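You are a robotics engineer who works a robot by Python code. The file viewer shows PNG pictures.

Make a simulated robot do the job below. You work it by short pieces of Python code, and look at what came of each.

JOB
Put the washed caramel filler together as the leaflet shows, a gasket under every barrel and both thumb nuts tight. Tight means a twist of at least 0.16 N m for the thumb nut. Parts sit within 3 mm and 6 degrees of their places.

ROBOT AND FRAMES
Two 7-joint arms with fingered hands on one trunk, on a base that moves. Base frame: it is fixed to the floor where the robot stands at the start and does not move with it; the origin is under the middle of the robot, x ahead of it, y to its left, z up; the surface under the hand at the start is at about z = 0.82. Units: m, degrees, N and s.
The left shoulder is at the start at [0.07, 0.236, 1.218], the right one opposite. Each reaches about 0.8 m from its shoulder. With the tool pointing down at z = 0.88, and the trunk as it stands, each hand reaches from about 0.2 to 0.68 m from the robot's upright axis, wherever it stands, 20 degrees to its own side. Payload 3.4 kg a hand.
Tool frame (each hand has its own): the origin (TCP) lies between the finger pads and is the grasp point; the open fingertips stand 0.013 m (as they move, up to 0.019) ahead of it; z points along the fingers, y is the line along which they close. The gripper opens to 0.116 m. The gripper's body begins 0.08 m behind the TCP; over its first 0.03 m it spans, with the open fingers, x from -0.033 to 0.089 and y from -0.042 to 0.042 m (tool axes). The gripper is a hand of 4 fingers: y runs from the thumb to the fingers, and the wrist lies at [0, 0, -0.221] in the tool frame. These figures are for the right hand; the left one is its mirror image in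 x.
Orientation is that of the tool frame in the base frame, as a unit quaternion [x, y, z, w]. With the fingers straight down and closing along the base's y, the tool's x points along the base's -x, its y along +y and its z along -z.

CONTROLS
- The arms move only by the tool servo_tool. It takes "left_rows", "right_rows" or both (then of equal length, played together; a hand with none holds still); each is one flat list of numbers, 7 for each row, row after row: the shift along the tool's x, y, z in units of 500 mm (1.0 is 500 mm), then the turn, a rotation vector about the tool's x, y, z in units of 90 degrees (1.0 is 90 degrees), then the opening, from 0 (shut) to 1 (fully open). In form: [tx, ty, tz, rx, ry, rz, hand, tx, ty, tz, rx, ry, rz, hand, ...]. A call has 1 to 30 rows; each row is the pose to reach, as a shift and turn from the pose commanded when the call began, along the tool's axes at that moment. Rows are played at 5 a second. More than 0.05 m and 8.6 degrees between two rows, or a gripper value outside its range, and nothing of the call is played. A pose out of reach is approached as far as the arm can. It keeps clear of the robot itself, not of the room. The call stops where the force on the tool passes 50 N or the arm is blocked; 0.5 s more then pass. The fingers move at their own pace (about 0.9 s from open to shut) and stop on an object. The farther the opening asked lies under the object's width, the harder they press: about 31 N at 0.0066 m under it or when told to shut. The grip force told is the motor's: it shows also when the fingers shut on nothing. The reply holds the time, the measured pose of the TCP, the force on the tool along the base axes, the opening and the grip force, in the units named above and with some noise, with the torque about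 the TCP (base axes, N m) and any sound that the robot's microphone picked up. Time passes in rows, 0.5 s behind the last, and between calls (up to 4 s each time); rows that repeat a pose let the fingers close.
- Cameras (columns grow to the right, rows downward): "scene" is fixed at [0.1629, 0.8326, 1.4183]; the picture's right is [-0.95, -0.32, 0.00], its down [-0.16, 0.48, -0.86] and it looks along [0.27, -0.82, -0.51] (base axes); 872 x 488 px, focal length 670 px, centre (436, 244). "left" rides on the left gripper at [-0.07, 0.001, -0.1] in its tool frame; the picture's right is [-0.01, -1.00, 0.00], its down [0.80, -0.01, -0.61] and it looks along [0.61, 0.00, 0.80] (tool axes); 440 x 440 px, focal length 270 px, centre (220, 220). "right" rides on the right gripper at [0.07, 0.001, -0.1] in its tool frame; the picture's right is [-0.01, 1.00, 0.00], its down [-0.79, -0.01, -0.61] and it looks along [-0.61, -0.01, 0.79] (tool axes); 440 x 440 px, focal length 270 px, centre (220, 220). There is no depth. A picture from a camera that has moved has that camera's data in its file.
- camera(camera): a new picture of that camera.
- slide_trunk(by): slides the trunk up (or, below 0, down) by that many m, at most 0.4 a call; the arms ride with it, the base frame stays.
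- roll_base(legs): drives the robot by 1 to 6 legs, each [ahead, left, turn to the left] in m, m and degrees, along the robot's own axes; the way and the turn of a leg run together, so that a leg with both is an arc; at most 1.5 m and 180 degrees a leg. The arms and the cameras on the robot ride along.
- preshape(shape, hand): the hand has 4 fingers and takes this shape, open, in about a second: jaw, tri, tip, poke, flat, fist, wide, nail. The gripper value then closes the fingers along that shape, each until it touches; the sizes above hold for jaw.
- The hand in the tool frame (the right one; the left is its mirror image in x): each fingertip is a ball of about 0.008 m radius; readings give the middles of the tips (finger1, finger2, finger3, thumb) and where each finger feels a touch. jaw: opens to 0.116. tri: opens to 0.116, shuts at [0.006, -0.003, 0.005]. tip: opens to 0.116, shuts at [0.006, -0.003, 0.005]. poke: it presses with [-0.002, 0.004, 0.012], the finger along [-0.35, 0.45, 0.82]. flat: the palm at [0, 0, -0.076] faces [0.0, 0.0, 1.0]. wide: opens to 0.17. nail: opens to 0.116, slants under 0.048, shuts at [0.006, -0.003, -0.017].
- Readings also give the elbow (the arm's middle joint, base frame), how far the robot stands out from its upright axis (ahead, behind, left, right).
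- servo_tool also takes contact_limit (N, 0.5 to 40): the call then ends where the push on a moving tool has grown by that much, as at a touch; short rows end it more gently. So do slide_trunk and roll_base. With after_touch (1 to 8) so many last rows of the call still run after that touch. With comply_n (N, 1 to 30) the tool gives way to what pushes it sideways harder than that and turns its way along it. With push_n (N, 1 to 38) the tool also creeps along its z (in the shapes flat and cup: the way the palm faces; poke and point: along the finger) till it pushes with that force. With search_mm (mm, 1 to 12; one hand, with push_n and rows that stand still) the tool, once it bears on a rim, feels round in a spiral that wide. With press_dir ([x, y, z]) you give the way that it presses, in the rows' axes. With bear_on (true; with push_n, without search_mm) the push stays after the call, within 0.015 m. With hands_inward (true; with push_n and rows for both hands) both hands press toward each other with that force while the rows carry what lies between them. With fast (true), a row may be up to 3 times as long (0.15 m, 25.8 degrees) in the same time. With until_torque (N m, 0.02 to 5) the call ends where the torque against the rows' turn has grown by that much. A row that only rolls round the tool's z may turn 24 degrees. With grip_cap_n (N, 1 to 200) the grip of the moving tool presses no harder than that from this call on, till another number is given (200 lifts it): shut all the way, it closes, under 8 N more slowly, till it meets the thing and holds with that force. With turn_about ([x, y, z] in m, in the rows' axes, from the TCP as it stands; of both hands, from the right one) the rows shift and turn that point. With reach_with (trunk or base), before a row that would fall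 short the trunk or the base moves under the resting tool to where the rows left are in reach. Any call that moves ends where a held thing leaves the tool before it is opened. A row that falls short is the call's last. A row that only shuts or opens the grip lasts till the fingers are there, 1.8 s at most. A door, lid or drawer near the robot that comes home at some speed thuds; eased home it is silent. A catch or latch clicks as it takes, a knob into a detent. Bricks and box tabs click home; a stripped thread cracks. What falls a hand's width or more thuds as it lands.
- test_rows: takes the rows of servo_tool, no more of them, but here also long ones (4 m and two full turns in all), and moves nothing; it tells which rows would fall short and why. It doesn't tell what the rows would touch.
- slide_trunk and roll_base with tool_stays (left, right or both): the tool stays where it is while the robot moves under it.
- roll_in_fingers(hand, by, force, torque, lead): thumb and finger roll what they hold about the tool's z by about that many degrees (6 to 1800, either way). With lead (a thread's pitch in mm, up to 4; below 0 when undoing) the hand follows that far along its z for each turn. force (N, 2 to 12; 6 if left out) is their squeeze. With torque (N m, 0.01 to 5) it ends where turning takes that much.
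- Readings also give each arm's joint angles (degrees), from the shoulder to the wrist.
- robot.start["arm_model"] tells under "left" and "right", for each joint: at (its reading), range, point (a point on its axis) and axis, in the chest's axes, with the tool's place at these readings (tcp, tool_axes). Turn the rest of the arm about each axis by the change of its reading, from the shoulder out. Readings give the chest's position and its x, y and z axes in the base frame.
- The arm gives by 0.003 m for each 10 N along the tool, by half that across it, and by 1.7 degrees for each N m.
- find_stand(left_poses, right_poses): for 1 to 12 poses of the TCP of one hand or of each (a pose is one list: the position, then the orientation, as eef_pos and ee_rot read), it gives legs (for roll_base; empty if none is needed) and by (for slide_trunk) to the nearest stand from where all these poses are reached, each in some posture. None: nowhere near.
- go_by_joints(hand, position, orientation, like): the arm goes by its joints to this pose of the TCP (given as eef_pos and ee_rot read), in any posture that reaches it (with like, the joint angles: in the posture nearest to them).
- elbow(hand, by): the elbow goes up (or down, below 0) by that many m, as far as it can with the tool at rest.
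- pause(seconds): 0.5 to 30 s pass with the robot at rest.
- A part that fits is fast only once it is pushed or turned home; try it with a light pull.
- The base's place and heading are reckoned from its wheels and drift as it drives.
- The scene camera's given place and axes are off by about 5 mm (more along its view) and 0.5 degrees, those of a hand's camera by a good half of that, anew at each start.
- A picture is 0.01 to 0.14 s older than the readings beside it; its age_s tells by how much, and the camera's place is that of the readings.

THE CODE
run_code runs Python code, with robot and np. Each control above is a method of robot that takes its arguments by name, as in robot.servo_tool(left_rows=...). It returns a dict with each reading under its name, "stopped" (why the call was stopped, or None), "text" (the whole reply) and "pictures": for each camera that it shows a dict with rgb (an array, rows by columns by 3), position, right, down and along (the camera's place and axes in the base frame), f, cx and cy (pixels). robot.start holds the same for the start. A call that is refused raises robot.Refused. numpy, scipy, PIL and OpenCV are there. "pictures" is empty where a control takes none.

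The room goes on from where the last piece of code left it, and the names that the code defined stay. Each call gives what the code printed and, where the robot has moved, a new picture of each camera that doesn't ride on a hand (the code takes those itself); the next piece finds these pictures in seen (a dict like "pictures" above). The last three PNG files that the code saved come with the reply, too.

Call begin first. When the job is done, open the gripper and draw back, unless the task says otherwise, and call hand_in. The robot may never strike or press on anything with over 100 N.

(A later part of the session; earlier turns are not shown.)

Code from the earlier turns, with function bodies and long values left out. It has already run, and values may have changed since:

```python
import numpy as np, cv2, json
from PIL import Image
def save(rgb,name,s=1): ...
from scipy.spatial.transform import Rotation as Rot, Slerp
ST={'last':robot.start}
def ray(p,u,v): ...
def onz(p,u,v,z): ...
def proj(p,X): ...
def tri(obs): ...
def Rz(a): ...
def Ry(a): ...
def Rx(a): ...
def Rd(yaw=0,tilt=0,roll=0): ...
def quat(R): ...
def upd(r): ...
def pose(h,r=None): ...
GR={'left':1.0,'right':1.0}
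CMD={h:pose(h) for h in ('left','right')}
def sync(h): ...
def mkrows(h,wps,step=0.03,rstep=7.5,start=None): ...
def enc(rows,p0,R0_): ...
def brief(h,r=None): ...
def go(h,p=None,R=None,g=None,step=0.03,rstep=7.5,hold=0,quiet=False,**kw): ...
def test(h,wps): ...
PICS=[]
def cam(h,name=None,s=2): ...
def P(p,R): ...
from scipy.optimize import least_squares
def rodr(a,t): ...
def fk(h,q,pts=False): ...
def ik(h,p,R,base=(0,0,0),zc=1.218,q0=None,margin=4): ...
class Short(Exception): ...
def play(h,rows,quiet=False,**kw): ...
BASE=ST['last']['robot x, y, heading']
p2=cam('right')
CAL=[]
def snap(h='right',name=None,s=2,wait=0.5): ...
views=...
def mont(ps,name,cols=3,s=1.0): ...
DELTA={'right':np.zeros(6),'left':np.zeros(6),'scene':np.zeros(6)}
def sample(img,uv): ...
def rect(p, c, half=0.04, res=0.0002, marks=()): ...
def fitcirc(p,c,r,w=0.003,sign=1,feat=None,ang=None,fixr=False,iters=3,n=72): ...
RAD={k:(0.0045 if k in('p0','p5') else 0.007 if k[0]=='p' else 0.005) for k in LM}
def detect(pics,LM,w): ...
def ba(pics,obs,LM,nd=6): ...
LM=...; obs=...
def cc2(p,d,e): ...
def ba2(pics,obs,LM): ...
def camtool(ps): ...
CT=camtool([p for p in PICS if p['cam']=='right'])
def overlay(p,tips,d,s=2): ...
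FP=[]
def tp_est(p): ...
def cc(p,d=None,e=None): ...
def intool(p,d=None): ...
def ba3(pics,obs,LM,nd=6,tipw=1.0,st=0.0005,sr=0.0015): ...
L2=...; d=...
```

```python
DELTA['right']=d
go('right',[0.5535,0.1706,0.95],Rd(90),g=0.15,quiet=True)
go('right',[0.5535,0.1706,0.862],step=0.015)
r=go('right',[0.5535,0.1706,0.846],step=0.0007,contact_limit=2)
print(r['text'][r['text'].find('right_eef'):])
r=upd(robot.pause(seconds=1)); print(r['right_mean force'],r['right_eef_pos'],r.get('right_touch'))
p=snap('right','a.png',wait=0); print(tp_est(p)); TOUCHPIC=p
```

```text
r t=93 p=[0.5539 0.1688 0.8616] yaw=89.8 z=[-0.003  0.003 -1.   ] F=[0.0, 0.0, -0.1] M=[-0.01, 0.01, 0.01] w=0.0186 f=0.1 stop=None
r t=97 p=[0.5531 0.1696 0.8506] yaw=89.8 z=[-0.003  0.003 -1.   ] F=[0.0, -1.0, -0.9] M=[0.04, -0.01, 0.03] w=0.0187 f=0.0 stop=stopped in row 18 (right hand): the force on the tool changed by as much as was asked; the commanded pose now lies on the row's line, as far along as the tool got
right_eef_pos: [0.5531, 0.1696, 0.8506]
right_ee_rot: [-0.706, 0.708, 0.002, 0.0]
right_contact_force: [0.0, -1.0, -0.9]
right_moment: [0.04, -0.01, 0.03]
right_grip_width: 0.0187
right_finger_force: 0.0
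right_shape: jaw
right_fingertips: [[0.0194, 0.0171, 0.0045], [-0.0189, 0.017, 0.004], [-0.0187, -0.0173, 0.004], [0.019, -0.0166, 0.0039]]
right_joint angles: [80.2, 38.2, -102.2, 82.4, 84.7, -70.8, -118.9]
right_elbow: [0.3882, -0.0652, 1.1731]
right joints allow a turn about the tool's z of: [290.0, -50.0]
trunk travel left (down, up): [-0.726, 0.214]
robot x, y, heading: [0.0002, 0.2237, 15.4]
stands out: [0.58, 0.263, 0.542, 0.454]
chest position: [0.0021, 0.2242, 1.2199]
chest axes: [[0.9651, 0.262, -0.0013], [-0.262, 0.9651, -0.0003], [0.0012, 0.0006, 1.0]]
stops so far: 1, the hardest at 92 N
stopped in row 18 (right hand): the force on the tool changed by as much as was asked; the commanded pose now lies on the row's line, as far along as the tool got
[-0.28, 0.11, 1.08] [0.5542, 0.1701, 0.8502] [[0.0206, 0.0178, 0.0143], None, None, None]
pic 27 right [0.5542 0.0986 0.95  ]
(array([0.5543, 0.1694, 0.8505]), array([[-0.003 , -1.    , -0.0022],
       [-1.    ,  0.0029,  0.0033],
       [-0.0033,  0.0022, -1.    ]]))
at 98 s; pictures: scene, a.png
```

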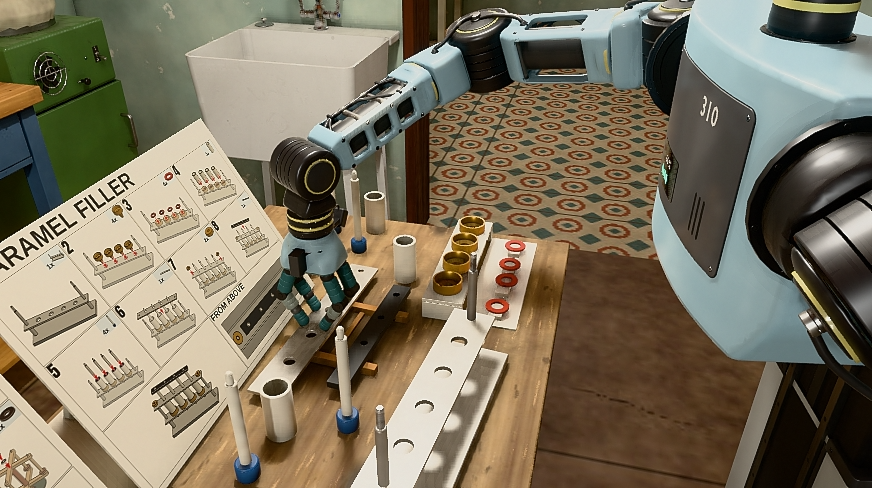

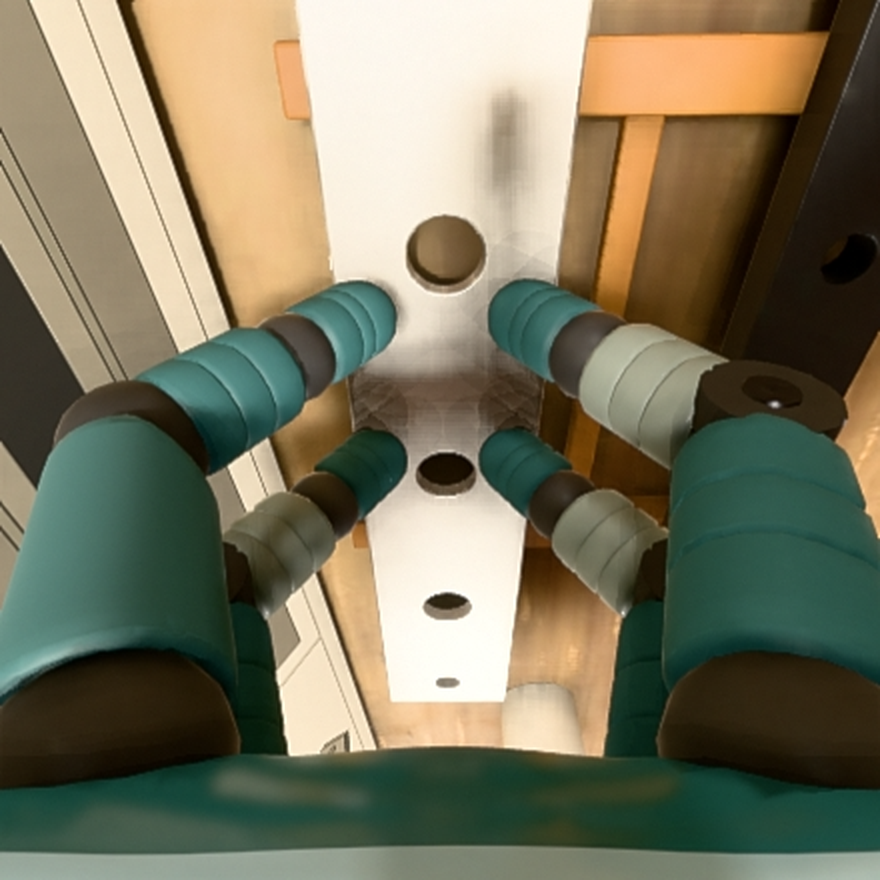

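```python
LM=L2
go('right',[0.5535,0.1706,0.90],step=0.015,quiet=True); CAL+= [TOUCHPIC,snap()]
go('right',[0.52,0.17,1.04],g=1.0,quiet=True)
FR=[]
for p,y,t in [([0.345,0.25,1.04],90,10),([0.33,0.30,1.05],45,10),([0.31,0.30,1.05],0,15),([0.34,0.33,1.04],-60,10)]:
    q,e=ik('right',p,Rd(y,t),BASE); print(np.round(q),round(e,2)); assert e<1
    go('right',p,Rd(y,t),quiet=True); FR.append(snap())
mont(FR,'a.png',2,1.8)
```

```text
pic 28 right [0.5535 0.1021 0.9992]
[102.  26. -94. 117. 103. -96. -75.] 0.0
pic 29 right [0.3428 0.2001 1.1497]
[105.  18. -95. 106. 112. -91. -33.] 0.0
pic 30 right [0.294  0.2636 1.1603]
[105.  24. -96. 111. 118. -83.   9.] 0.0
pic 31 right [0.267  0.3009 1.1643]
[ 115.   23. -106.  113.  113.  -67.   68.] 0.0
pic 32 right [0.3134 0.3747 1.1505]
at 111 s; pictures: scene, a.png
```

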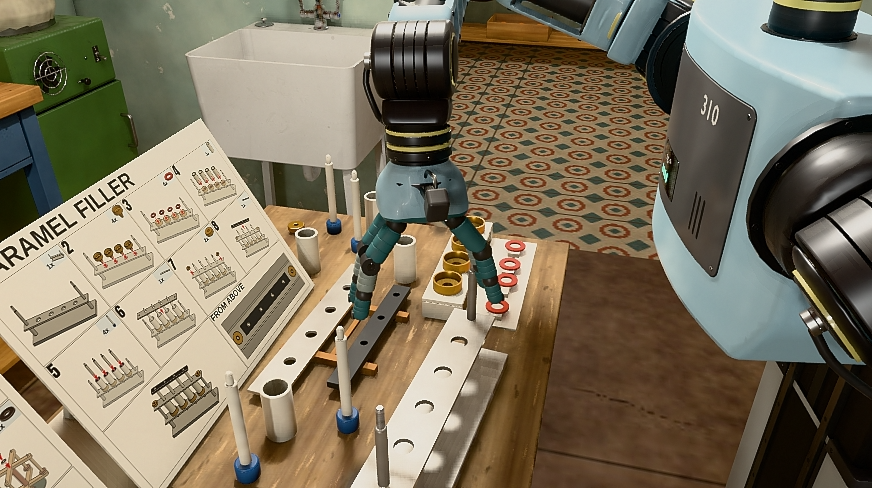

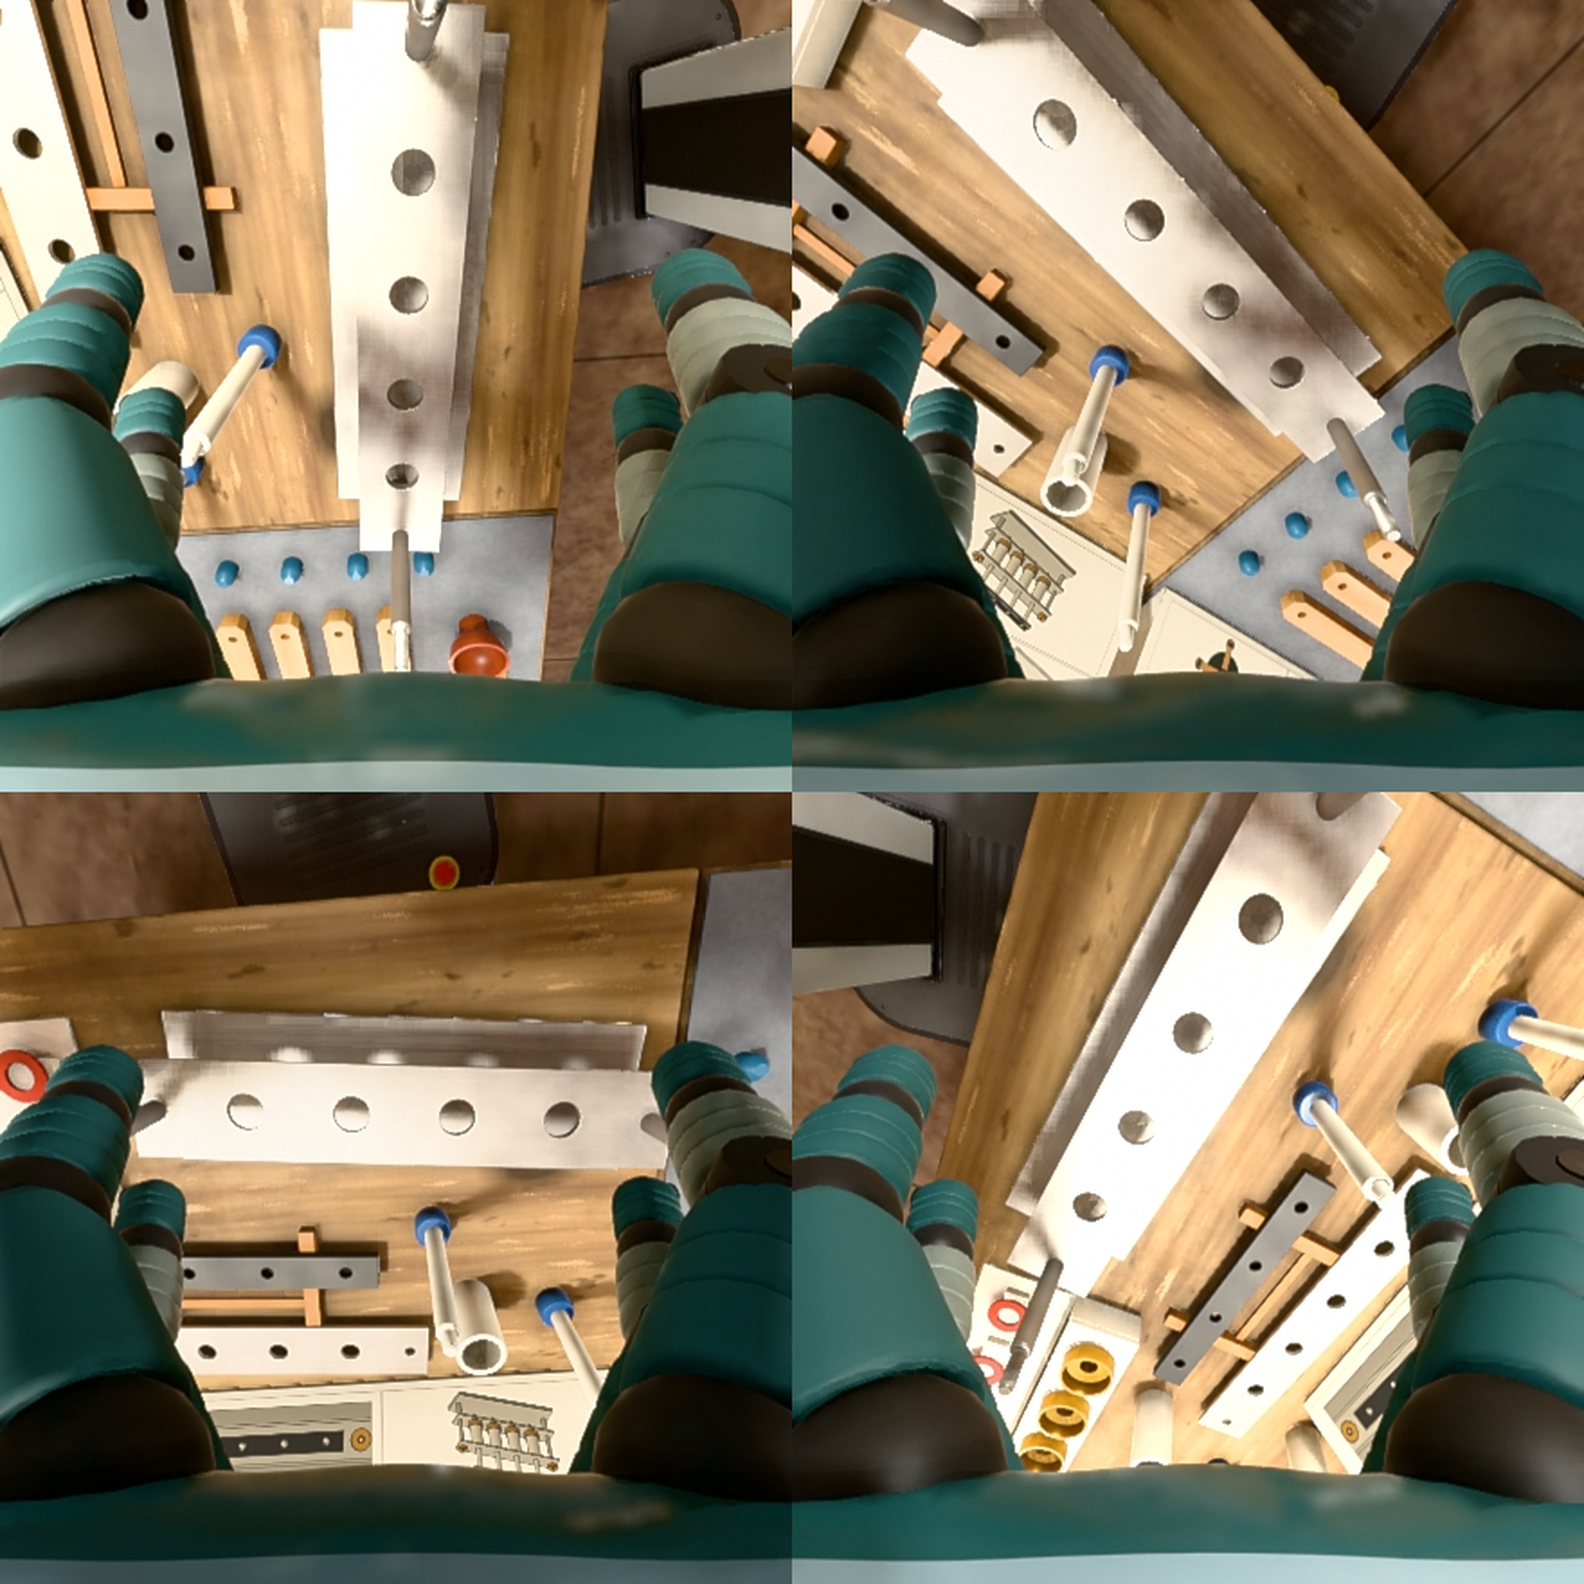

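```python
go('right',[0.40,0.25,1.06],Rd(30,10),quiet=True)
RK=[]
for p,y,t in [([0.40,0.0,1.04],90,10),([0.37,-0.09,0.96],90,5),([0.35,-0.06,0.96],45,10),([0.33,-0.04,0.96],0,10),([0.36,-0.0,0.98],-45,10)]:
    q,e=ik('right',p,Rd(y,t),BASE); print(np.round(q),round(e,2)); assert e<1
    go('right',p,Rd(y,t),quiet=True); RK.append(snap())
mont(RK,'a.png',3,1.4)
```

```text
[ 105.   83.  -96.  135.   93. -104. -113.] 0.0
pic 33 right [ 0.4016 -0.0533  1.1522]
[  96.  110. -104.  139.   79.  -90. -136.] 0.0
pic 34 right [ 0.3696 -0.1507  1.0648]
[  95.  102. -104.  139.   84.  -95.  -82.] 0.0
pic 35 right [ 0.314  -0.0968  1.0695]
[ 136.  113. -140.  140.   83. -105.  -39.] 2.73
Traceback (most recent call last):
  File "code33", line 5, in <module>
    q,e=ik('right',p,Rd(y,t),BASE); print(np.round(q),round(e,2)); assert e<1
                                                                          ^^^
AssertionError
at 122 s; pictures: scene
```

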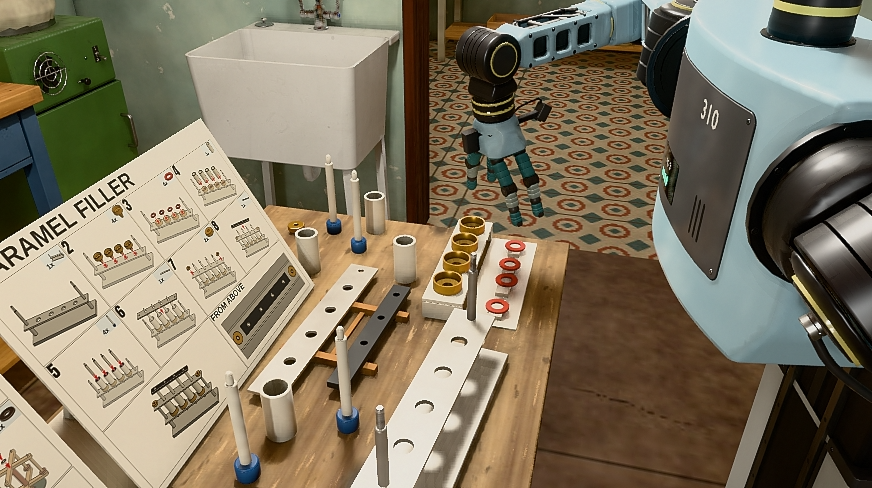

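```python
r=upd(robot.slide_trunk(by=0.05)); sync('right'); sync('left'); brief('right'); print(r['chest position'])
def zc(): return ST['last']['chest position'][2]
def chk(p,R,h='right',tol=1.0,v=False):
    q,e=ik(h,p,R,ST['last']['robot x, y, heading'],zc(),margin=2.5)
    if v or e>tol: print('ik',np.round(p,3),np.round(q),round(e,2))
    if e>tol: raise Short('ik')
    return q
for p,y,t in [([0.34,-0.05,0.96],0,5),([0.37,-0.0,0.97],-45,5)]:
    chk(p,Rd(y,t),v=True)
    go('right',p,Rd(y,t),quiet=True); RK.append(snap())
mont(RK,'a.png',3,1.4)
```

```text
r t=123 p=[ 0.3522 -0.061   1.0102] yaw=45.4 z=[-0.122 -0.122 -0.985] F=[-0.3, 0.1, -0.6] M=[-0.03, -0.02, -0.05] w=0.116 f=0.1 stop=None
[0.0022, 0.2232, 1.269]
ik [ 0.34 -0.05  0.96] [  96.  106. -117.  139.   77.  -82.  -40.] 0.0
pic 36 right [ 0.2787 -0.0478  1.0644]
ik [ 0.37 -0.    0.97] [  96.   95. -113.  136.   82.  -78.   12.] 0.0
pic 37 right [0.3269 0.0459 1.0747]
at 129 s; pictures: scene, a.png
```

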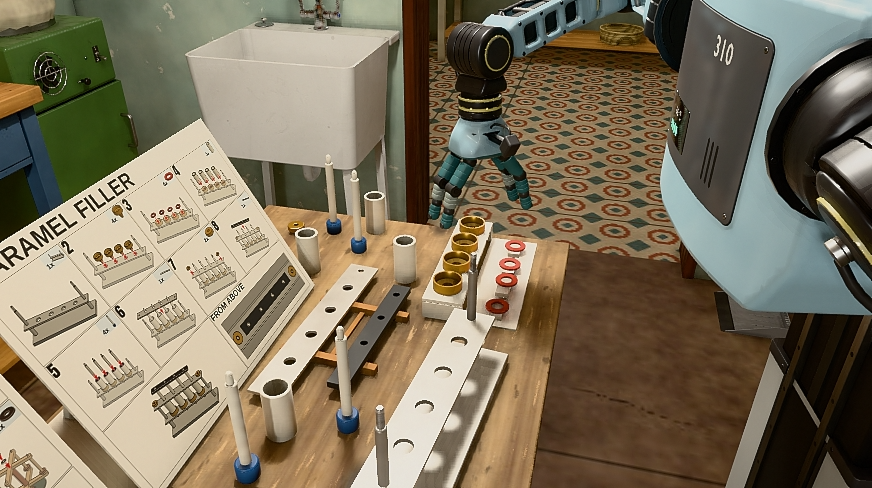

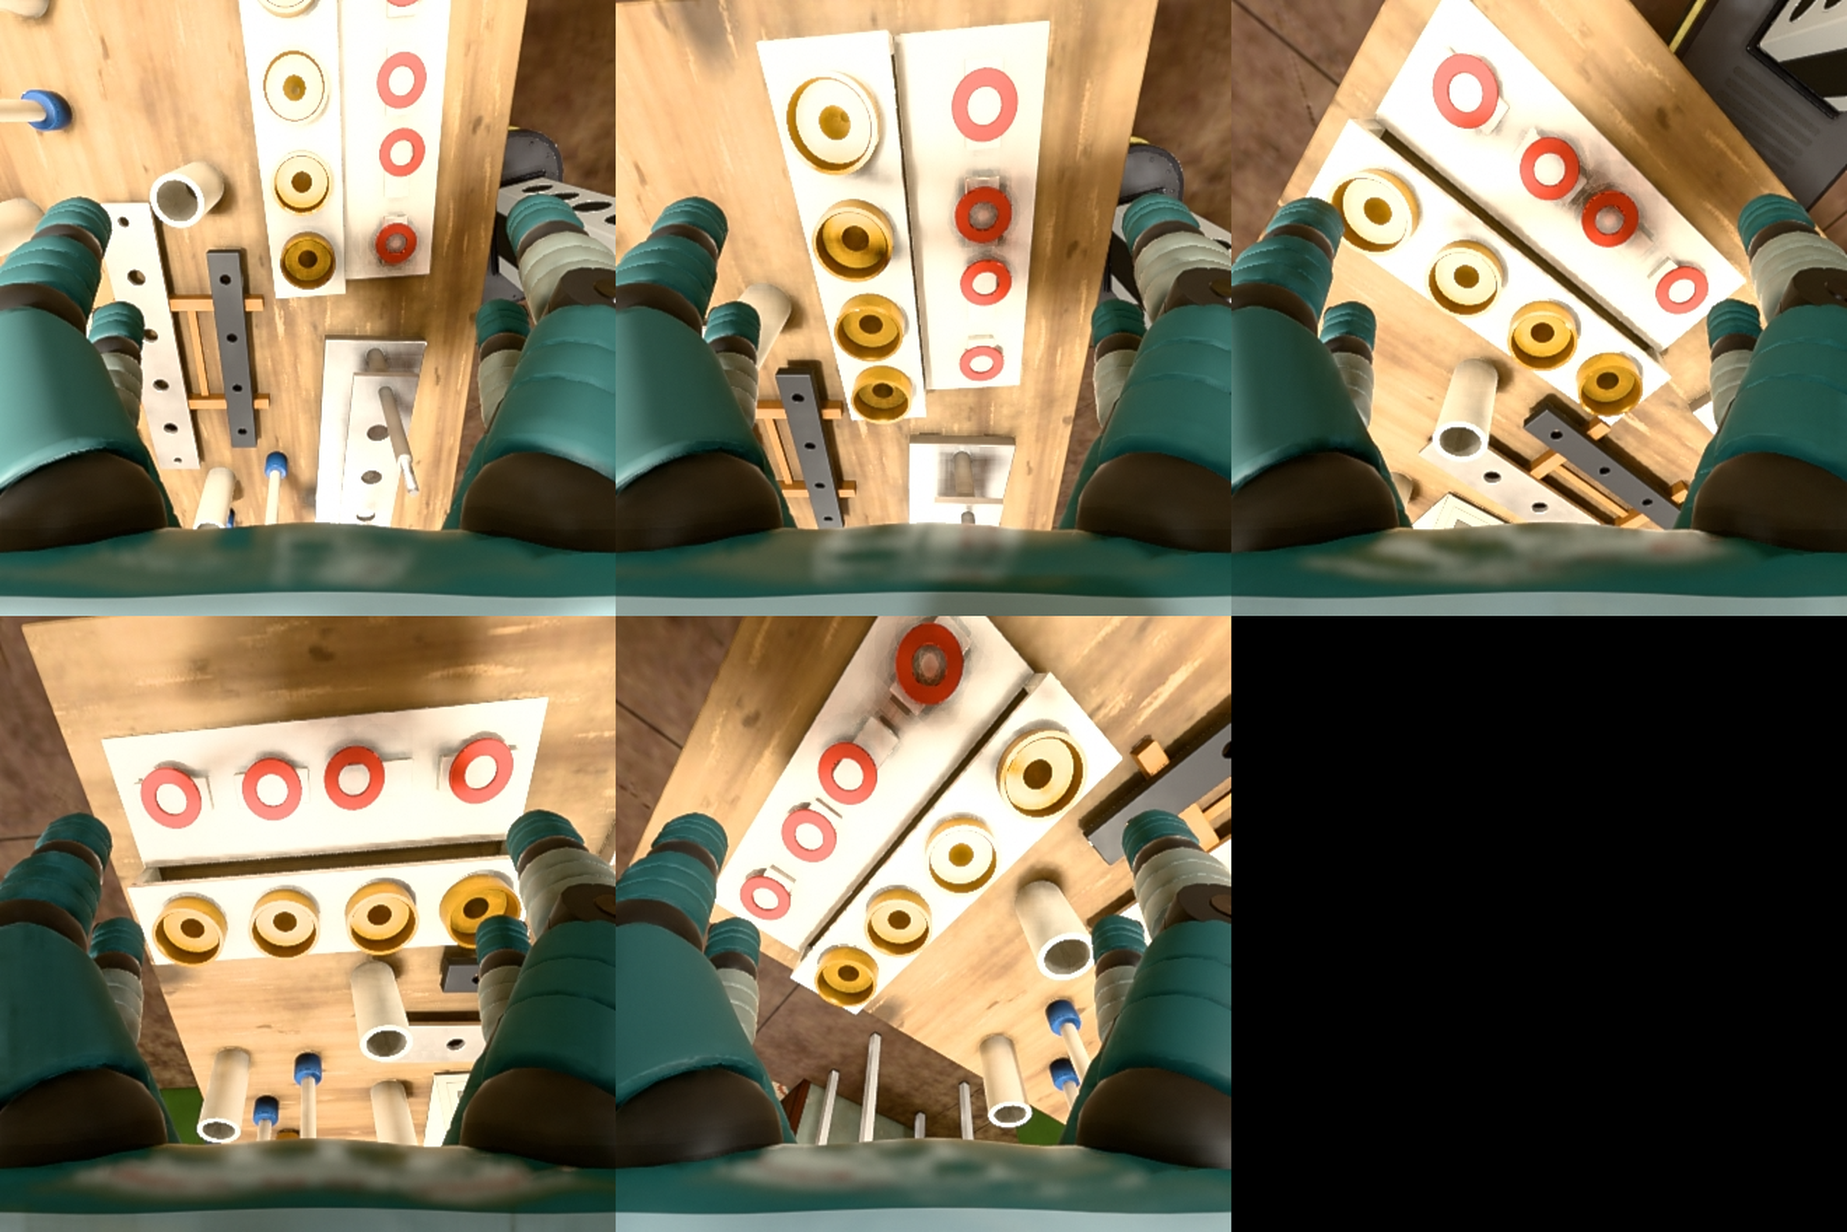

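```python
def T(lst): return tri([(cc(p),u,v) for p,u,v in lst])
s=1.8
for k,o in {'h1':[(0,412,172),(1,1054-792,125),(2,244,1111-792),(3,1088-792,1206-792)],'h2':[(0,408,296),(1,1144-792,220),(2,351,1114-792),(3,1135-792,1127-792)],'h3':[(0,404,395),(1,1220-792,302),(2,457,1117-792),(3,1192-792,1032-792)],'h4':[(0,402,476),(1,1285-792,372),(2,562,1120-792),(3,1260-792,919-792)]}.items():
    X,res=T([(FR[i],u/s,v/s) for i,u,v in o]); LM[k]=X; RAD[k]=0.0105; print(k,X,res)
s=1.4
for k,o in {'c1':[(0,308,257),(1,881-616,388),(2,1606-1232,380),(4,1038-616,774-616)],'c2':[(0,301,182),(1,870-616,324),(2,1542-1232,333),(4,961-616,854-616)],'c3':[(0,294,87),(1,855-616,238),(2,1464-1232,276),(4,897-616,921-616)],'c4':[(1,834-616,121),(2,1378-1232,211),(3,191,927-616),(4,848-616,972-616)]}.items():
    X,res=T([(RK[i],u/s,v/s) for i,u,v in o]); LM[k]=X; RAD[k]=0.007; print(k,X,res)
for k,o in {'g1':[(0,395,244),(1,981-616,363),(2,1682-1232,290),(4,930-616,664-616)],'g2':[(0,402,152),(1,986-616,283),(2,1610-1232,219),(4,848-616,774-616)],'g3':[(0,402,80),(1,984-616,216),(2,1549-1232,169),(4,808-616,836-616)],'g4':[(1,985-616,104),(2,1465-1232,91),(3,171,798-616),(4,765-616,898-616)]}.items():
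    X,res=T([(RK[i],u/s,v/s) for i,u,v in o]); LM[k]=X; RAD[k]=0.009; print(k,X,res)
ims=[]
for p in RK: ims.append(np.hstack([rect(p,LM[k],0.03,0.0002) for k in('c2','c3','g2','g3')]))
save(np.vstack(ims),'a.png')
```

```text
h1 [0.3357 0.2143 0.892 ] [array([ 1.2, -0.3]), array([ 0.7, -0.6]), array([0.1, 0.3]), array([1.3, 0.6])]
h2 [0.3374 0.2744 0.8931] [array([ 1.1, -0.4]), array([ 0.7, -0. ]), array([-0.3,  0.2]), array([1.2, 0.5])]
h3 [0.3397 0.3343 0.8921] [array([ 0.9, -0.4]), array([0.8, 0. ]), array([-0.3,  0.2]), array([1.3, 0.7])]
h4 [0.3416 0.3937 0.8919] [array([ 0.2, -0.2]), array([1., 0.]), array([-0.6,  0. ]), array([1. , 0.7])]
c1 [0.4026 0.0554 0.8572] [array([-1.1,  0.6]), array([ 1.2, -0.1]), array([ 0.6, -0.5]), array([-0.3,  1.4])]
c2 [ 0.4065 -0.004   0.8585] [array([-0.2,  0.2]), array([ 0.8, -0.3]), array([ 0.5, -0.4]), array([0.7, 1. ])]
c3 [ 0.4101 -0.0651  0.8604] [array([-0.1, -0.4]), array([ 0.8, -0.4]), array([ 0.9, -0.1]), array([0.8, 0.9])]
c4 [ 0.4148 -0.1248  0.8574] [array([ 1.2, -0.1]), array([-0.6, -1.5]), array([1.3, 0.4]), array([0.5, 0.7])]
g1 [0.3259 0.0513 0.8333] [array([-0. , -0.3]), array([ 0.4, -0.2]), array([0.6, 0.2]), array([0.9, 0.6])]
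g2 [ 0.3286 -0.0219  0.8349] [array([-0.4,  0.5]), array([ 0.3, -0.2]), array([ 0.5, -0.2]), array([-0. ,  0.6])]
g3 [ 0.3341 -0.0697  0.8362] [array([-0.4,  0.5]), array([ 0.3, -0.3]), array([ 0.9, -0.6]), array([0.4, 0.9])]
g4 [ 0.3384 -0.1302  0.8336] [array([0.2, 0.1]), array([ 0.2, -0.9]), array([0.2, 0.2]), array([0.5, 0.3])]
at 129 s; pictures: a.png
```

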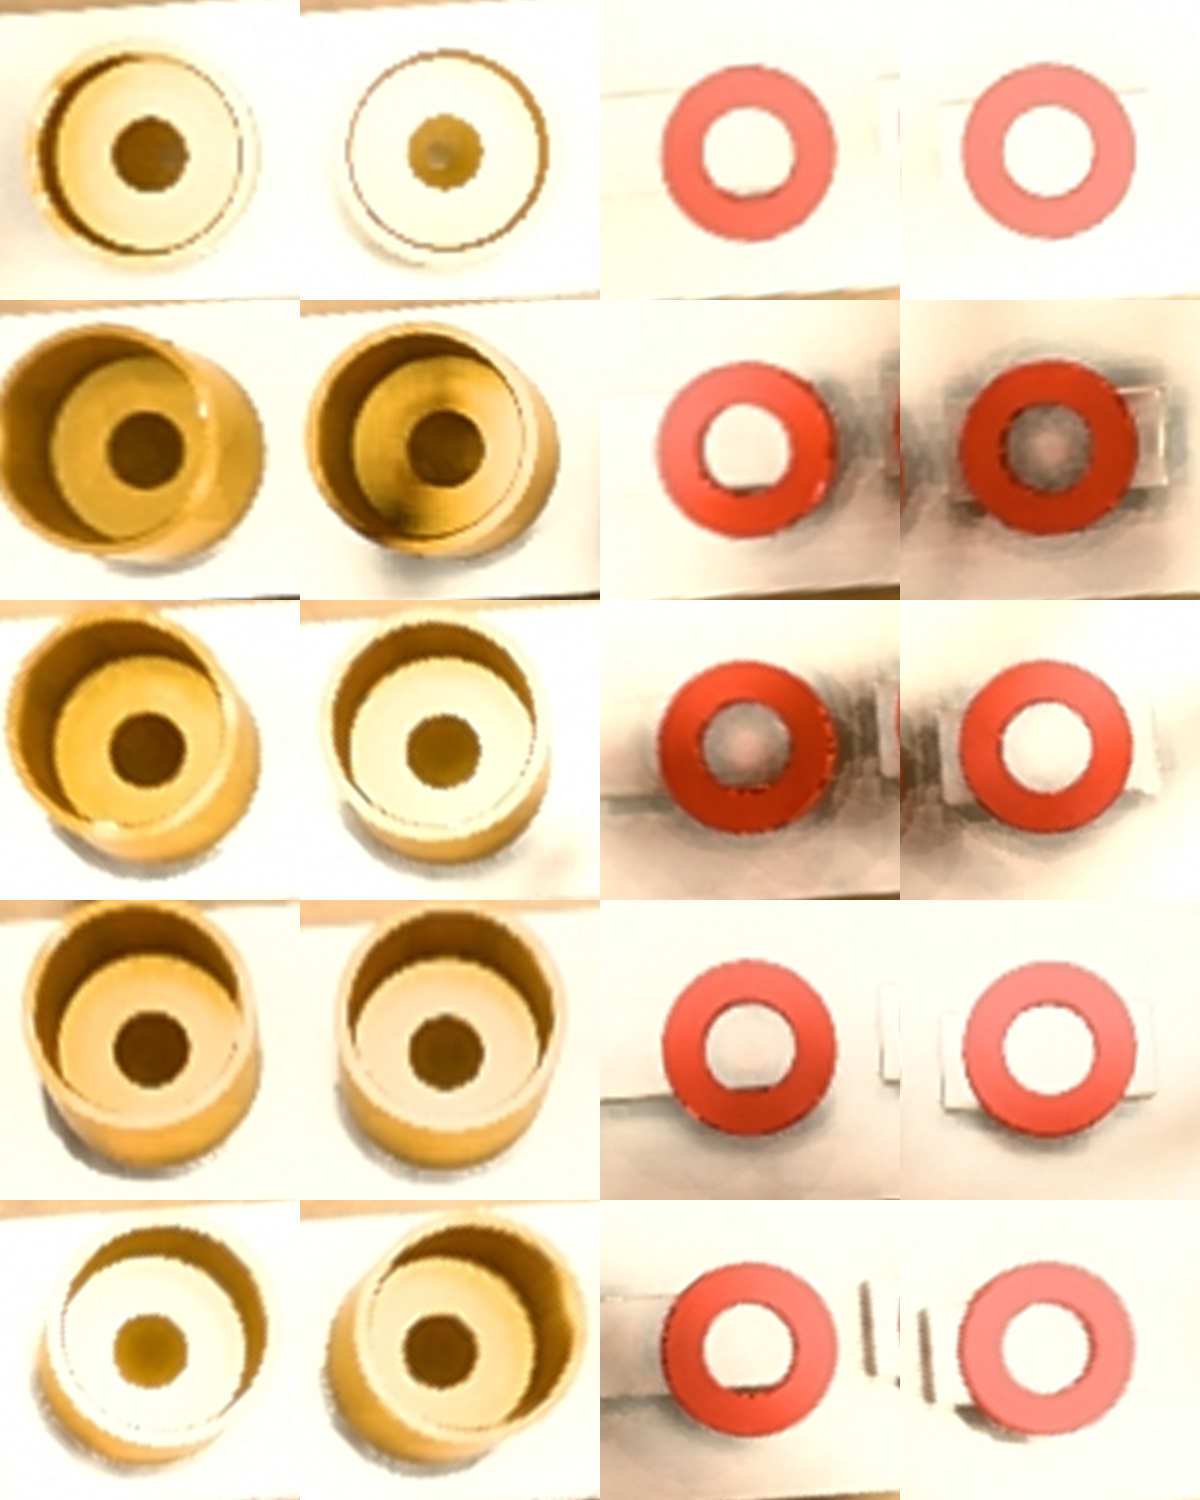

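```python
for k in('c1','c2','c3','c4'): RAD[k]=0.0075
ALL=CAL+FR+RK
redness=lambda x:-(x[...,0]-x[...,1])
def detect(pics,LM,w):
    obs=[]
    for i,p in enumerate(pics):
        q=cc(p)
        for k,X in LM.items():
            uv=proj(q,X)
            if not(5<uv[0]<435 and 5<uv[1]<370) or (X-q['position'])@q['along']<0.05: continue
            if k[0]=='g': f=fitcirc(p,X,0.0172,w=w,feat=redness); R_=0.0172
            else: f=fitcirc(p,X,RAD[k],w=w); R_=RAD[k]
            if f and f['inl']>0.7 and abs(f['r']-R_)<0.001: obs.append((i,k,f['uv'],f['r'],f['inl']))
    return obs
RAD.update(p1=0.0077,p2=0.0077,p3=0.0077,p4=0.0077,p0=0.0043,p5=0.0043)
obs=detect(ALL,LM,0.003); print(len(obs))
d,L2,res,E,sd=ba3(ALL,obs,LM,tipw=1)
print(d[:3]*1000,np.degrees(d[3:]),np.sqrt((res**2).mean()),sd[:6]*1000)
print(np.round(np.c_[E[:,:3]*1000,np.degrees(E[:,3:])],2))
for k in L2: print(k,L2[k],np.median([o[3] for o in obs if o[1]==k]),len([o for o in obs if o[1]==k]))
```

```text
178
[-0.7233  2.3324  2.9834] [-0.0462  0.1654  0.0275] 0.11935897331581581 [0.2382 0.7692 1.2725 0.8249 0.8571 0.9991]
[[ 0.04  0.4   0.01  0.05 -0.01 -0.08]
 [-0.13 -0.37 -0.01 -0.03  0.03  0.01]
 [ 0.26 -0.74 -0.05 -0.03 -0.02 -0.04]
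 [ 0.63  0.21  0.22 -0.01 -0.04  0.02]
 [-0.08  0.75  0.35  0.07  0.02  0.02]
 [-0.54 -0.16  0.26 -0.01  0.05  0.04]
 [ 0.52  0.32  0.28  0.03 -0.06  0.01]
 [-1.12 -0.16 -0.13  0.02  0.09 -0.03]
 [-0.06 -0.09  0.06  0.03  0.    0.01]
 [ 0.23  0.11 -0.14 -0.03 -0.03  0.05]
 [ 0.18 -0.34 -0.27 -0.02  0.04 -0.01]
 [-0.3   0.13 -0.02  0.   -0.01  0.04]
 [-0.05 -0.43  0.08 -0.01  0.02  0.  ]
 [ 0.41  0.43 -0.24  0.03 -0.03 -0.01]
 [ 0.2   0.26 -0.45  0.02 -0.01  0.05]
 [-0.14  0.17 -0.51 -0.02  0.02 -0.05]
 [-0.27 -0.38  0.58 -0.02  0.01 -0.05]
 [ 0.02  0.14 -0.08 -0.01 -0.01  0.07]
 [-0.05 -0.26  0.08 -0.02 -0.01 -0.06]]
p0 [0.5538 0.0308 0.8375] 0.004227850232253699 6
p1 [0.5537 0.0808 0.8375] 0.007626776172207271 12
p2 [0.5536 0.1408 0.8374] 0.00769939160488309 13
p3 [0.5535 0.2009 0.8372] 0.0078096346690930095 13
p4 [0.5534 0.261  0.8373] 0.00783144312130163 13
p5 [0.5534 0.311  0.8372] 0.0043564772995055324 11
b1 [0.4737 0.0807 0.8424] 0.004963749313125199 12
b2 [0.4737 0.1407 0.8424] 0.005086847628727454 13
b3 [0.4735 0.2007 0.8424] 0.0050349641499242434 12
b4 [0.4733 0.2608 0.8425] 0.00486828020539351 7
h1 [0.3363 0.2145 0.8908] 0.010443939477138882 6
h2 [0.3379 0.2744 0.8909] 0.010368950099686082 5
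h3 [0.3397 0.3344 0.891 ] 0.01044997031707012 4
h4 [0.3414 0.3944 0.8906] 0.010419653645357747 4
c1 [0.4014 0.0558 0.859 ] 0.007833420355675882 10
c2 [ 0.4057 -0.0041  0.859 ] 0.007669698958623297 7
c3 [ 0.4101 -0.064   0.8591] 0.007497458621962164 6
c4 [ 0.4146 -0.1239  0.8588] 0.007706745713022664 4
g1 [0.3255 0.0501 0.8353] 0.01787992997886652 6
g2 [ 0.3286 -0.022   0.8357] 0.017671918593064002 5
g3 [ 0.3344 -0.0696  0.8355] 0.017519478115837463 5
g4 [ 0.3387 -0.1294  0.8352] 0.017875087964482665 4
at 129 s; pictures: none, as the robot has not moved
```

```python
DELTA['right']=d; LM=L2
for p,e in zip(ALL,E): p['e']=e
def onx(p,u,v,x):
    o,dd=ray(intool(p),u,v); return o+dd*(x-o[0])/dd[0]
print('g=1',[onx(FP[0],u/2,v/2,0.019) for u,v in[(770,315),(795,345),(860,410)]],[onx(FP[0],u/2,v/2,-0.019) for u,v in[(712,455),(718,495)]])
print('g=.45',[onx(FP[1],u/2,v/2,0.019) for u,v in[(610,318),(660,345),(830,420)]],[onx(FP[1],u/2,v/2,-0.019) for u,v in[(578,460),(612,500),(720,580)]])
print('g=.15',[onx(FP[2],u/2,v/2,0.019) for u,v in[(520,318),(575,345),(745,415)]],[onx(FP[2],u/2,v/2,-0.019) for u,v in[(508,460),(547,497),(660,575)]])
s=1.4
print('B2',T([(RK[0],177/s,201/s),(RK[2],(1461-1232)/s,439/s),(RK[3],385/s,(1041-616)/s),(RK[4],(1067-616)/s,(956-616)/s)]))
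print('B3',T([(RK[3],219/s,(1129-616)/s),(RK[4],(1009-616)/s,(1113-616)/s),(CAL[7],(822-528)/1.2,(1496-1056)/1.2)]))
print('B4',T([(CAL[0],142/1.2,287/1.2),(CAL[6],253/1.2,(1433-1056)/1.2),(CAL[7],(902-528)/1.2,(1406-1056)/1.2),(p2,440-905/2.5,440-753/2.5)]))
print('B1',T([(CAL[0],501/1.2,152/1.2),(CAL[3],266/1.2,(948-528)/1.2),(CAL[4],(793-528)/1.2,(917-528)/1.2),(CAL[6],497/1.2,(1081-1056)/1.2),(FR[2],481/1.8,(1354-792)/1.8)]))
s=1.8
print('P2 top',T([(FR[0],190/s,460/s),(FR[1],(1073-792)/s,470/s),(FR[2],451/s,(1350-792)/s),(FR[3],(1385-792)/s,(1202-792)/s)]))
print('P2 head',T([(FR[0],260/s,346/s),(FR[1],(1109-792)/s,366/s),(FR[2],433/s,(1227-792)/s),(FR[3],(1314-792)/s,(1104-792)/s)]))
print('P1 head',T([(FR[1],(1144-792)/s,499/s),(FR[2],554/s,(1308-792)/s),(FR[3],(1508-792)/s,(1023-792)/s)]))
print('stud1 top',T([(FR[3],(1009-792)/s,(1389-792)/s),(RK[0],412/1.4,489/1.4)]))
```

```text
g=1 [array([0.019 , 0.0666, 0.0044]), array([ 0.019 ,  0.0649, -0.0087]), array([ 0.019 ,  0.0637, -0.03  ])] [array([-0.019 ,  0.0668,  0.006 ]), array([-0.019 ,  0.0624, -0.0084])]
g=.45 [array([0.019 , 0.0338, 0.0035]), array([ 0.019 ,  0.0401, -0.0083]), array([ 0.019 ,  0.0576, -0.0326])] [array([-0.019 ,  0.0331,  0.0044]), array([-0.019 ,  0.0379, -0.0099]), array([-0.019 ,  0.053 , -0.0322])]
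g=.15 [array([0.019 , 0.0156, 0.0038]), array([ 0.019 ,  0.0244, -0.0081]), array([ 0.019 ,  0.0455, -0.0311])] [array([-0.019 ,  0.0159,  0.0046]), array([-0.019 ,  0.0234, -0.0087]), array([-0.019 ,  0.0418, -0.0309])]
B2 (array([0.4902, 0.0031, 0.8871]), [array([ 0.1, -0.6]), array([-0.2,  0.2]), array([0.4, 0.2]), array([ 0.1, -0.4])])
B3 (array([ 0.5927, -0.125 ,  0.8896]), [array([ 0.1, -0.3]), array([ 0.1, -0.3]), array([0.1, 0.5])])
B4 (array([0.6409, 0.036 , 0.8931]), [array([-1. ,  0.2]), array([-0.3,  0.2]), array([-0.4,  0.2]), array([2.2, 0.1])])
B1 (array([0.5104, 0.3602, 0.8892]), [array([-0.2,  0.3]), array([0.5, 0.3]), array([ 0.2, -0.1]), array([-1. ,  1.8]), array([0.7, 0. ])])
P2 top (array([0.4365, 0.3262, 0.9684]), [array([ 0.2, -0.5]), array([-0.8,  3.3]), array([-0.8, -1.7]), array([-1.2, -0.6])])
P2 head (array([0.4399, 0.3268, 0.8306]), [array([0.1, 0.2]), array([ 0.3, -0.1]), array([-0.6, -0. ]), array([ 0.5, -0. ])])
P1 head (array([0.5144, 0.4294, 0.8294]), [array([-0.2,  0.2]), array([ 0.1, -0.5]), array([0. , 0.3])])
stud1 top (array([0.336 , 0.1637, 0.9878]), [array([-0.6, -0.1]), array([-0.5,  0. ])])
at 129 s; pictures: none, as the robot has not moved
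```

```python
VAR={'left':1.0,'right':0.5}
def sync(h): CMD[h]=pose(h); VAR[h]=1.0
def blend(h,p,R,w=1.0):
    K=VAR[h]/(VAR[h]+w); cp,cR=CMD[h]
    CMD[h]=(cp+K*(p-cp),Rot.from_rotvec(K*Rot.from_matrix(R@cR.T).as_rotvec()).as_matrix()@cR); VAR[h]=VAR[h]*(1-K)+0.01
def play(h,rows,quiet=False,free=True,**kw):
    r=None; soft=any(k in kw for k in('push_n','comply_n','search_mm'))
    for i in range(0,len(rows),30):
        ch=rows[i:i+30]; st=CMD[h]
        r=upd(robot.servo_tool(**{h+'_rows':enc(ch,*st)},**kw))
        GR[h]=ch[-1][2]
        if r['stopped'] and "on the row's line" in r['stopped'] and not soft and 'after_touch' not in kw:
            pm,Rm=pose(h); pts=[st]+[(a,b) for a,b,_ in ch]; best=None
            for (a,Ra),(b,Rb) in zip(pts[:-1],pts[1:]):
                for s in np.linspace(0,1,21):
                    pp=a+(b-a)*s; RR=Ra@Rot.from_rotvec(Rot.from_matrix(Ra.T@Rb).as_rotvec()*s).as_matrix()
                    e=np.linalg.norm(pp-pm)+0.05*Rot.from_matrix(RR.T@Rm).magnitude()
                    if best is None or e<best[0]: best=(e,pp,RR)
            CMD[h]=(best[1],best[2]); VAR[h]+=0.2; break
        elif r['stopped'] or soft:
            sync(h)
            if r['stopped']: break
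        else: CMD[h]=(ch[-1][0].copy(),ch[-1][1].copy())
    if not quiet or r['stopped']: brief(h)
    if 'sound' in r or 'heard' in r['text']: print('SOUND',[l for l in r['text'].split('\n') if 'sound' in l or 'heard' in l])
    if not r['stopped'] and not soft:
        p,R=pose(h); e=np.linalg.norm(p-CMD[h][0]); ea=np.degrees(Rot.from_matrix(R.T@CMD[h][1]).magnitude())
        if e>0.012 or ea>4 or 'short' in r['text']:
            print(r['text'][-400:]); sync(h); raise Short(f'{e:.4f} {ea:.1f}')
        if free and np.linalg.norm(r[h+'_contact_force'])<3 and e<0.003: blend(h,p,R)
    if r['stopped'] and not any(k in kw for k in('contact_limit','until_torque','push_n','search_mm')): raise Short(r['stopped'])
    return r
def gw(w): return w/0.116
def cam(h,name=None,s=2):
    p=dict(robot.camera(camera=h)['pictures'][h]); p['cam']=h
    if h!='scene':
        p['tool']=pose(h); p['cmd']=CMD[h]; p['tips']=ST['last'][h+'_fingertips']
    p['id']=len(PICS); PICS.append(p)
    if name: save(p['rgb'],name,s)
    return p
def mv(p,R=None,g=None,**kw):
    R_=CMD['right'][1] if R is None else R
    chk(p,R_); return go('right',p,R,g,**kw)
def rel(p,X):
    # world-axis offset of point X (measured in picture p) from the TCP
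    cc(p); t=p['est'][0]+(p['e'][:3] if p.get('e') is not None else 0); return X-t
def aim(p,X):
    # X as seen in p, put in the frame of the present command
    return CMD['right'][0]+rel(p,X)
c=LM['c1']
mv([c[0],c[1],0.97],Rd(40),gw(0.05),quiet=True)
mv([c[0],c[1],0.96],Rd(94.2),quiet=True)
mv([c[0],c[1],0.90],Rd(94.2))
p=snap('right','a.png'); f=fitcirc(p,c,0.0076); print(f, aim(p,f['c']), CMD['right'][0])
```

```text
r t=135 p=[0.4014 0.0562 0.8994] yaw=94.0 z=[ 0.    -0.003 -1.   ] F=[0.8, 0.4, -0.9] M=[-0.01, -0.01, -0.02] w=0.0498 f=0.1 stop=None
{'c': array([0.4019, 0.0554, 0.859 ]), 'r': np.float64(0.007852171226946224), 'uv': array([221.3987, 161.4056]), 'inl': 0.7361111111111112} [0.4014 0.0548 0.8599] [0.4014 0.0559 0.8999]
at 135 s; pictures: scene, a.png
```

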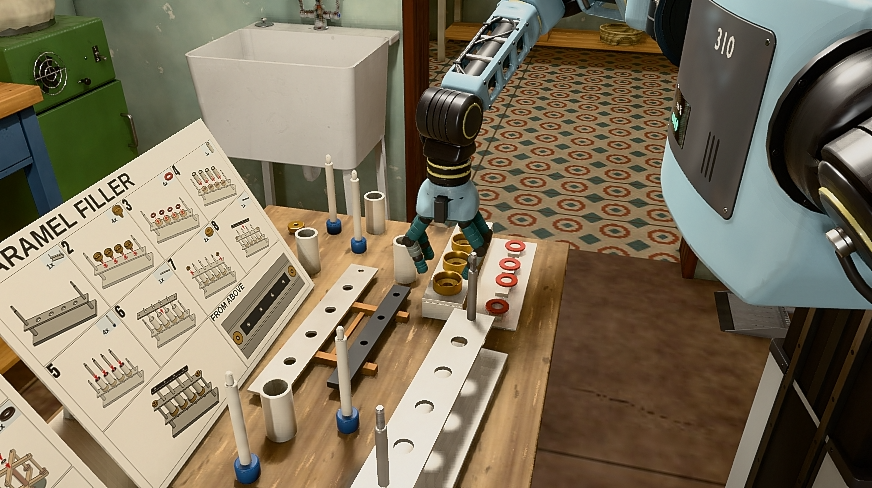

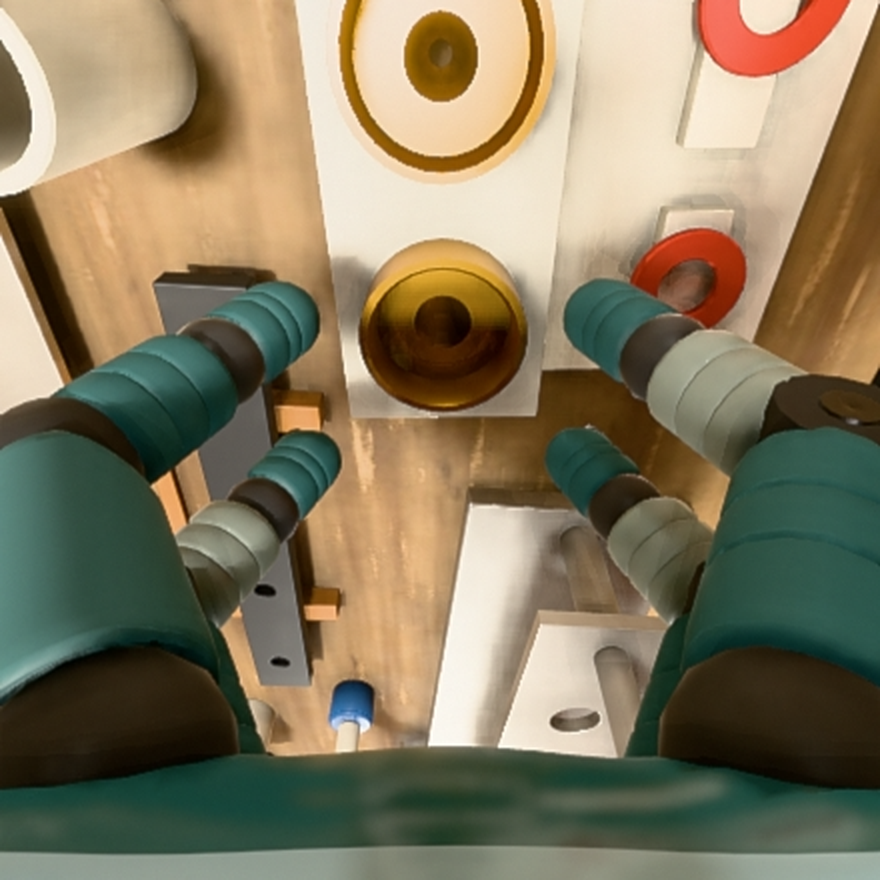

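```python
def draw(p,circles,box=None,s=5,q=None):
    q=q or cc(p); H,W=p['rgb'].shape[:2]
    if box is None:
        m=proj(q,circles[0][0]); box=(int(m[0])-70,int(m[1])-70,int(m[0])+70,int(m[1])+70)
    x0,y0,x1,y1=box
    im=np.array(Image.fromarray(p['rgb']).crop(box).resize(((x1-x0)*s,(y1-y0)*s),Image.LANCZOS))
    cols=[(0,255,0),(0,0,255),(255,0,255),(0,255,255),(255,0,0),(0,0,0)]
    for j,(c,r) in enumerate(circles):
        for t in np.linspace(0,2*np.pi,36,endpoint=False):
            uv=(proj(q,np.array(c)+[r*np.cos(t),r*np.sin(t),0])-[x0,y0])*s
            cv2.circle(im,(int(round(uv[0])),int(round(uv[1]))),2 if s>3 else 1,cols[j%6],-1)
    return im
c=f['c']
save(np.hstack([draw(p,[([c[0],c[1],z1],0.022),([c[0],c[1],z0],0.022),([c[0],c[1],z1],0.02)],s=6) for z1,z0 in[(0.869,0.854),(0.871,0.852)]]),'a.png')
```

```text
at 135 s; pictures: a.png
```

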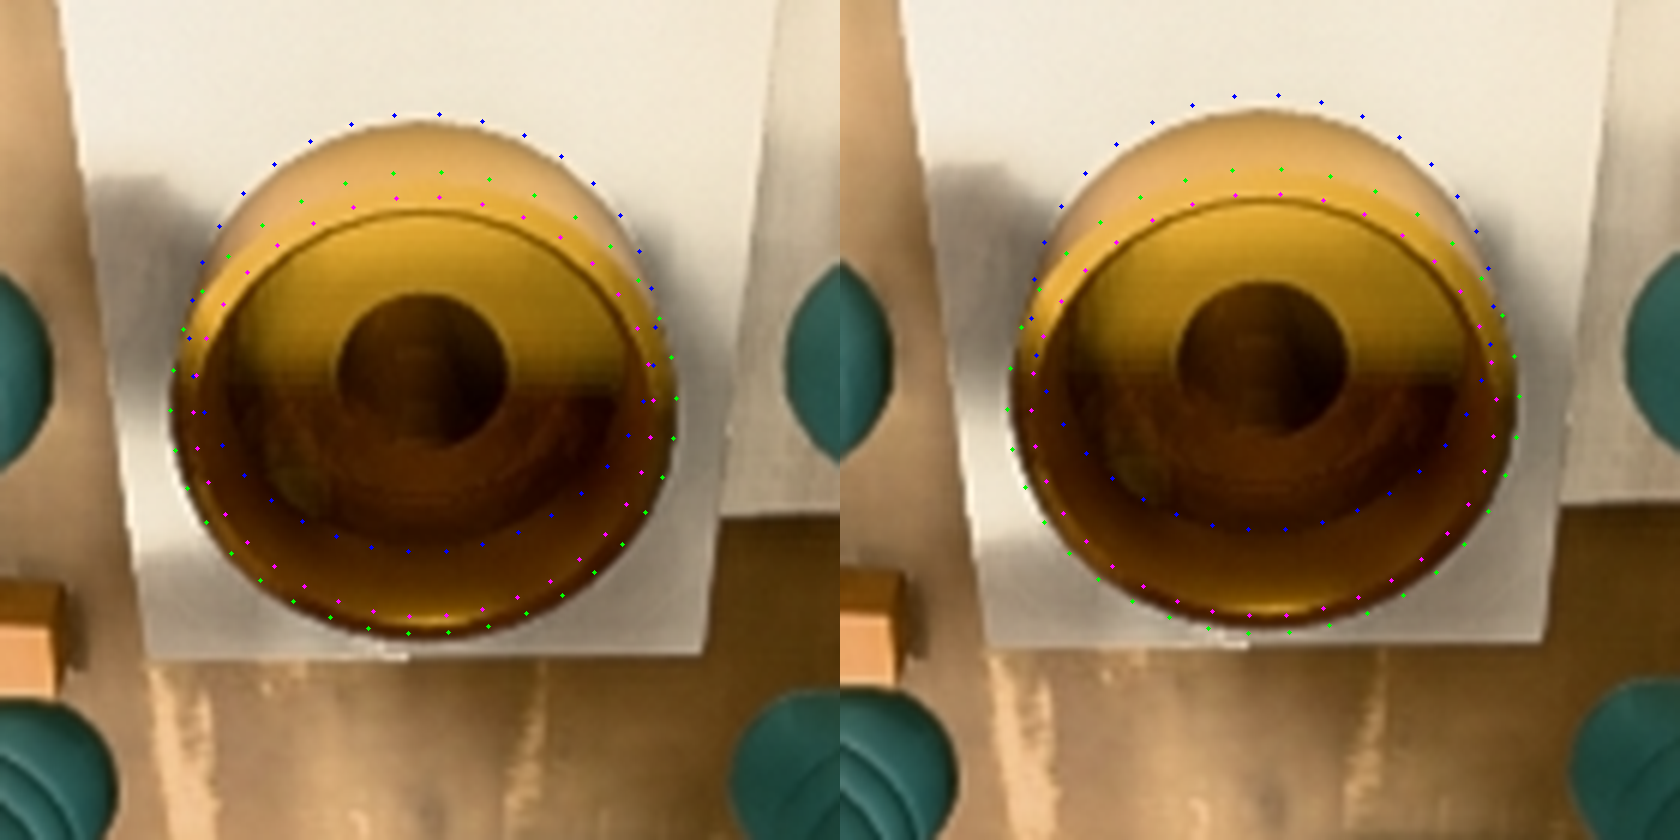

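```python
t=aim(p,f['c']); t=(t+LM['c1'])/2
r=mv([t[0],t[1],0.870],step=0.005,contact_limit=4)
r=go('right',g=gw(0.034),hold=1,grip_cap_n=12)
r=go('right',g=0.0,hold=2,grip_cap_n=12)
print(r['right_fingertips'],r.get('right_touch'))
p=snap('right','a.png')
```

```text
r t=137 p=[0.4018 0.0561 0.8698] yaw=94.0 z=[ 0.001 -0.001 -1.   ] F=[0.1, -0.3, 0.1] M=[-0.03, -0.02, 0.03] w=0.0498 f=0.0 stop=None
r t=138 p=[0.4013 0.0559 0.8695] yaw=94.0 z=[ 0.001 -0.001 -1.   ] F=[0.1, 0.7, 0.1] M=[0.0, 0.03, -0.02] w=0.0342 f=0.1 stop=None
r t=140 p=[0.4007 0.0565 0.8699] yaw=94.0 z=[ 0.001 -0.001 -1.   ] F=[-0.3, 0.3, -0.7] M=[-0.01, -0.02, 0.02] w=0.0264 f=10.7 stop=None
[[0.0192, 0.0201, 0.004], [-0.0189, 0.0198, 0.0042], [-0.0192, -0.02, 0.0046], [0.0189, -0.0189, 0.0036]] [[0.015, 0.0157, 0.0034], [-0.015, 0.0163, 0.004], [-0.0152, -0.0157, 0.0039], [0.0147, -0.0148, 0.0037]]
at 140 s; pictures: scene, a.png
```

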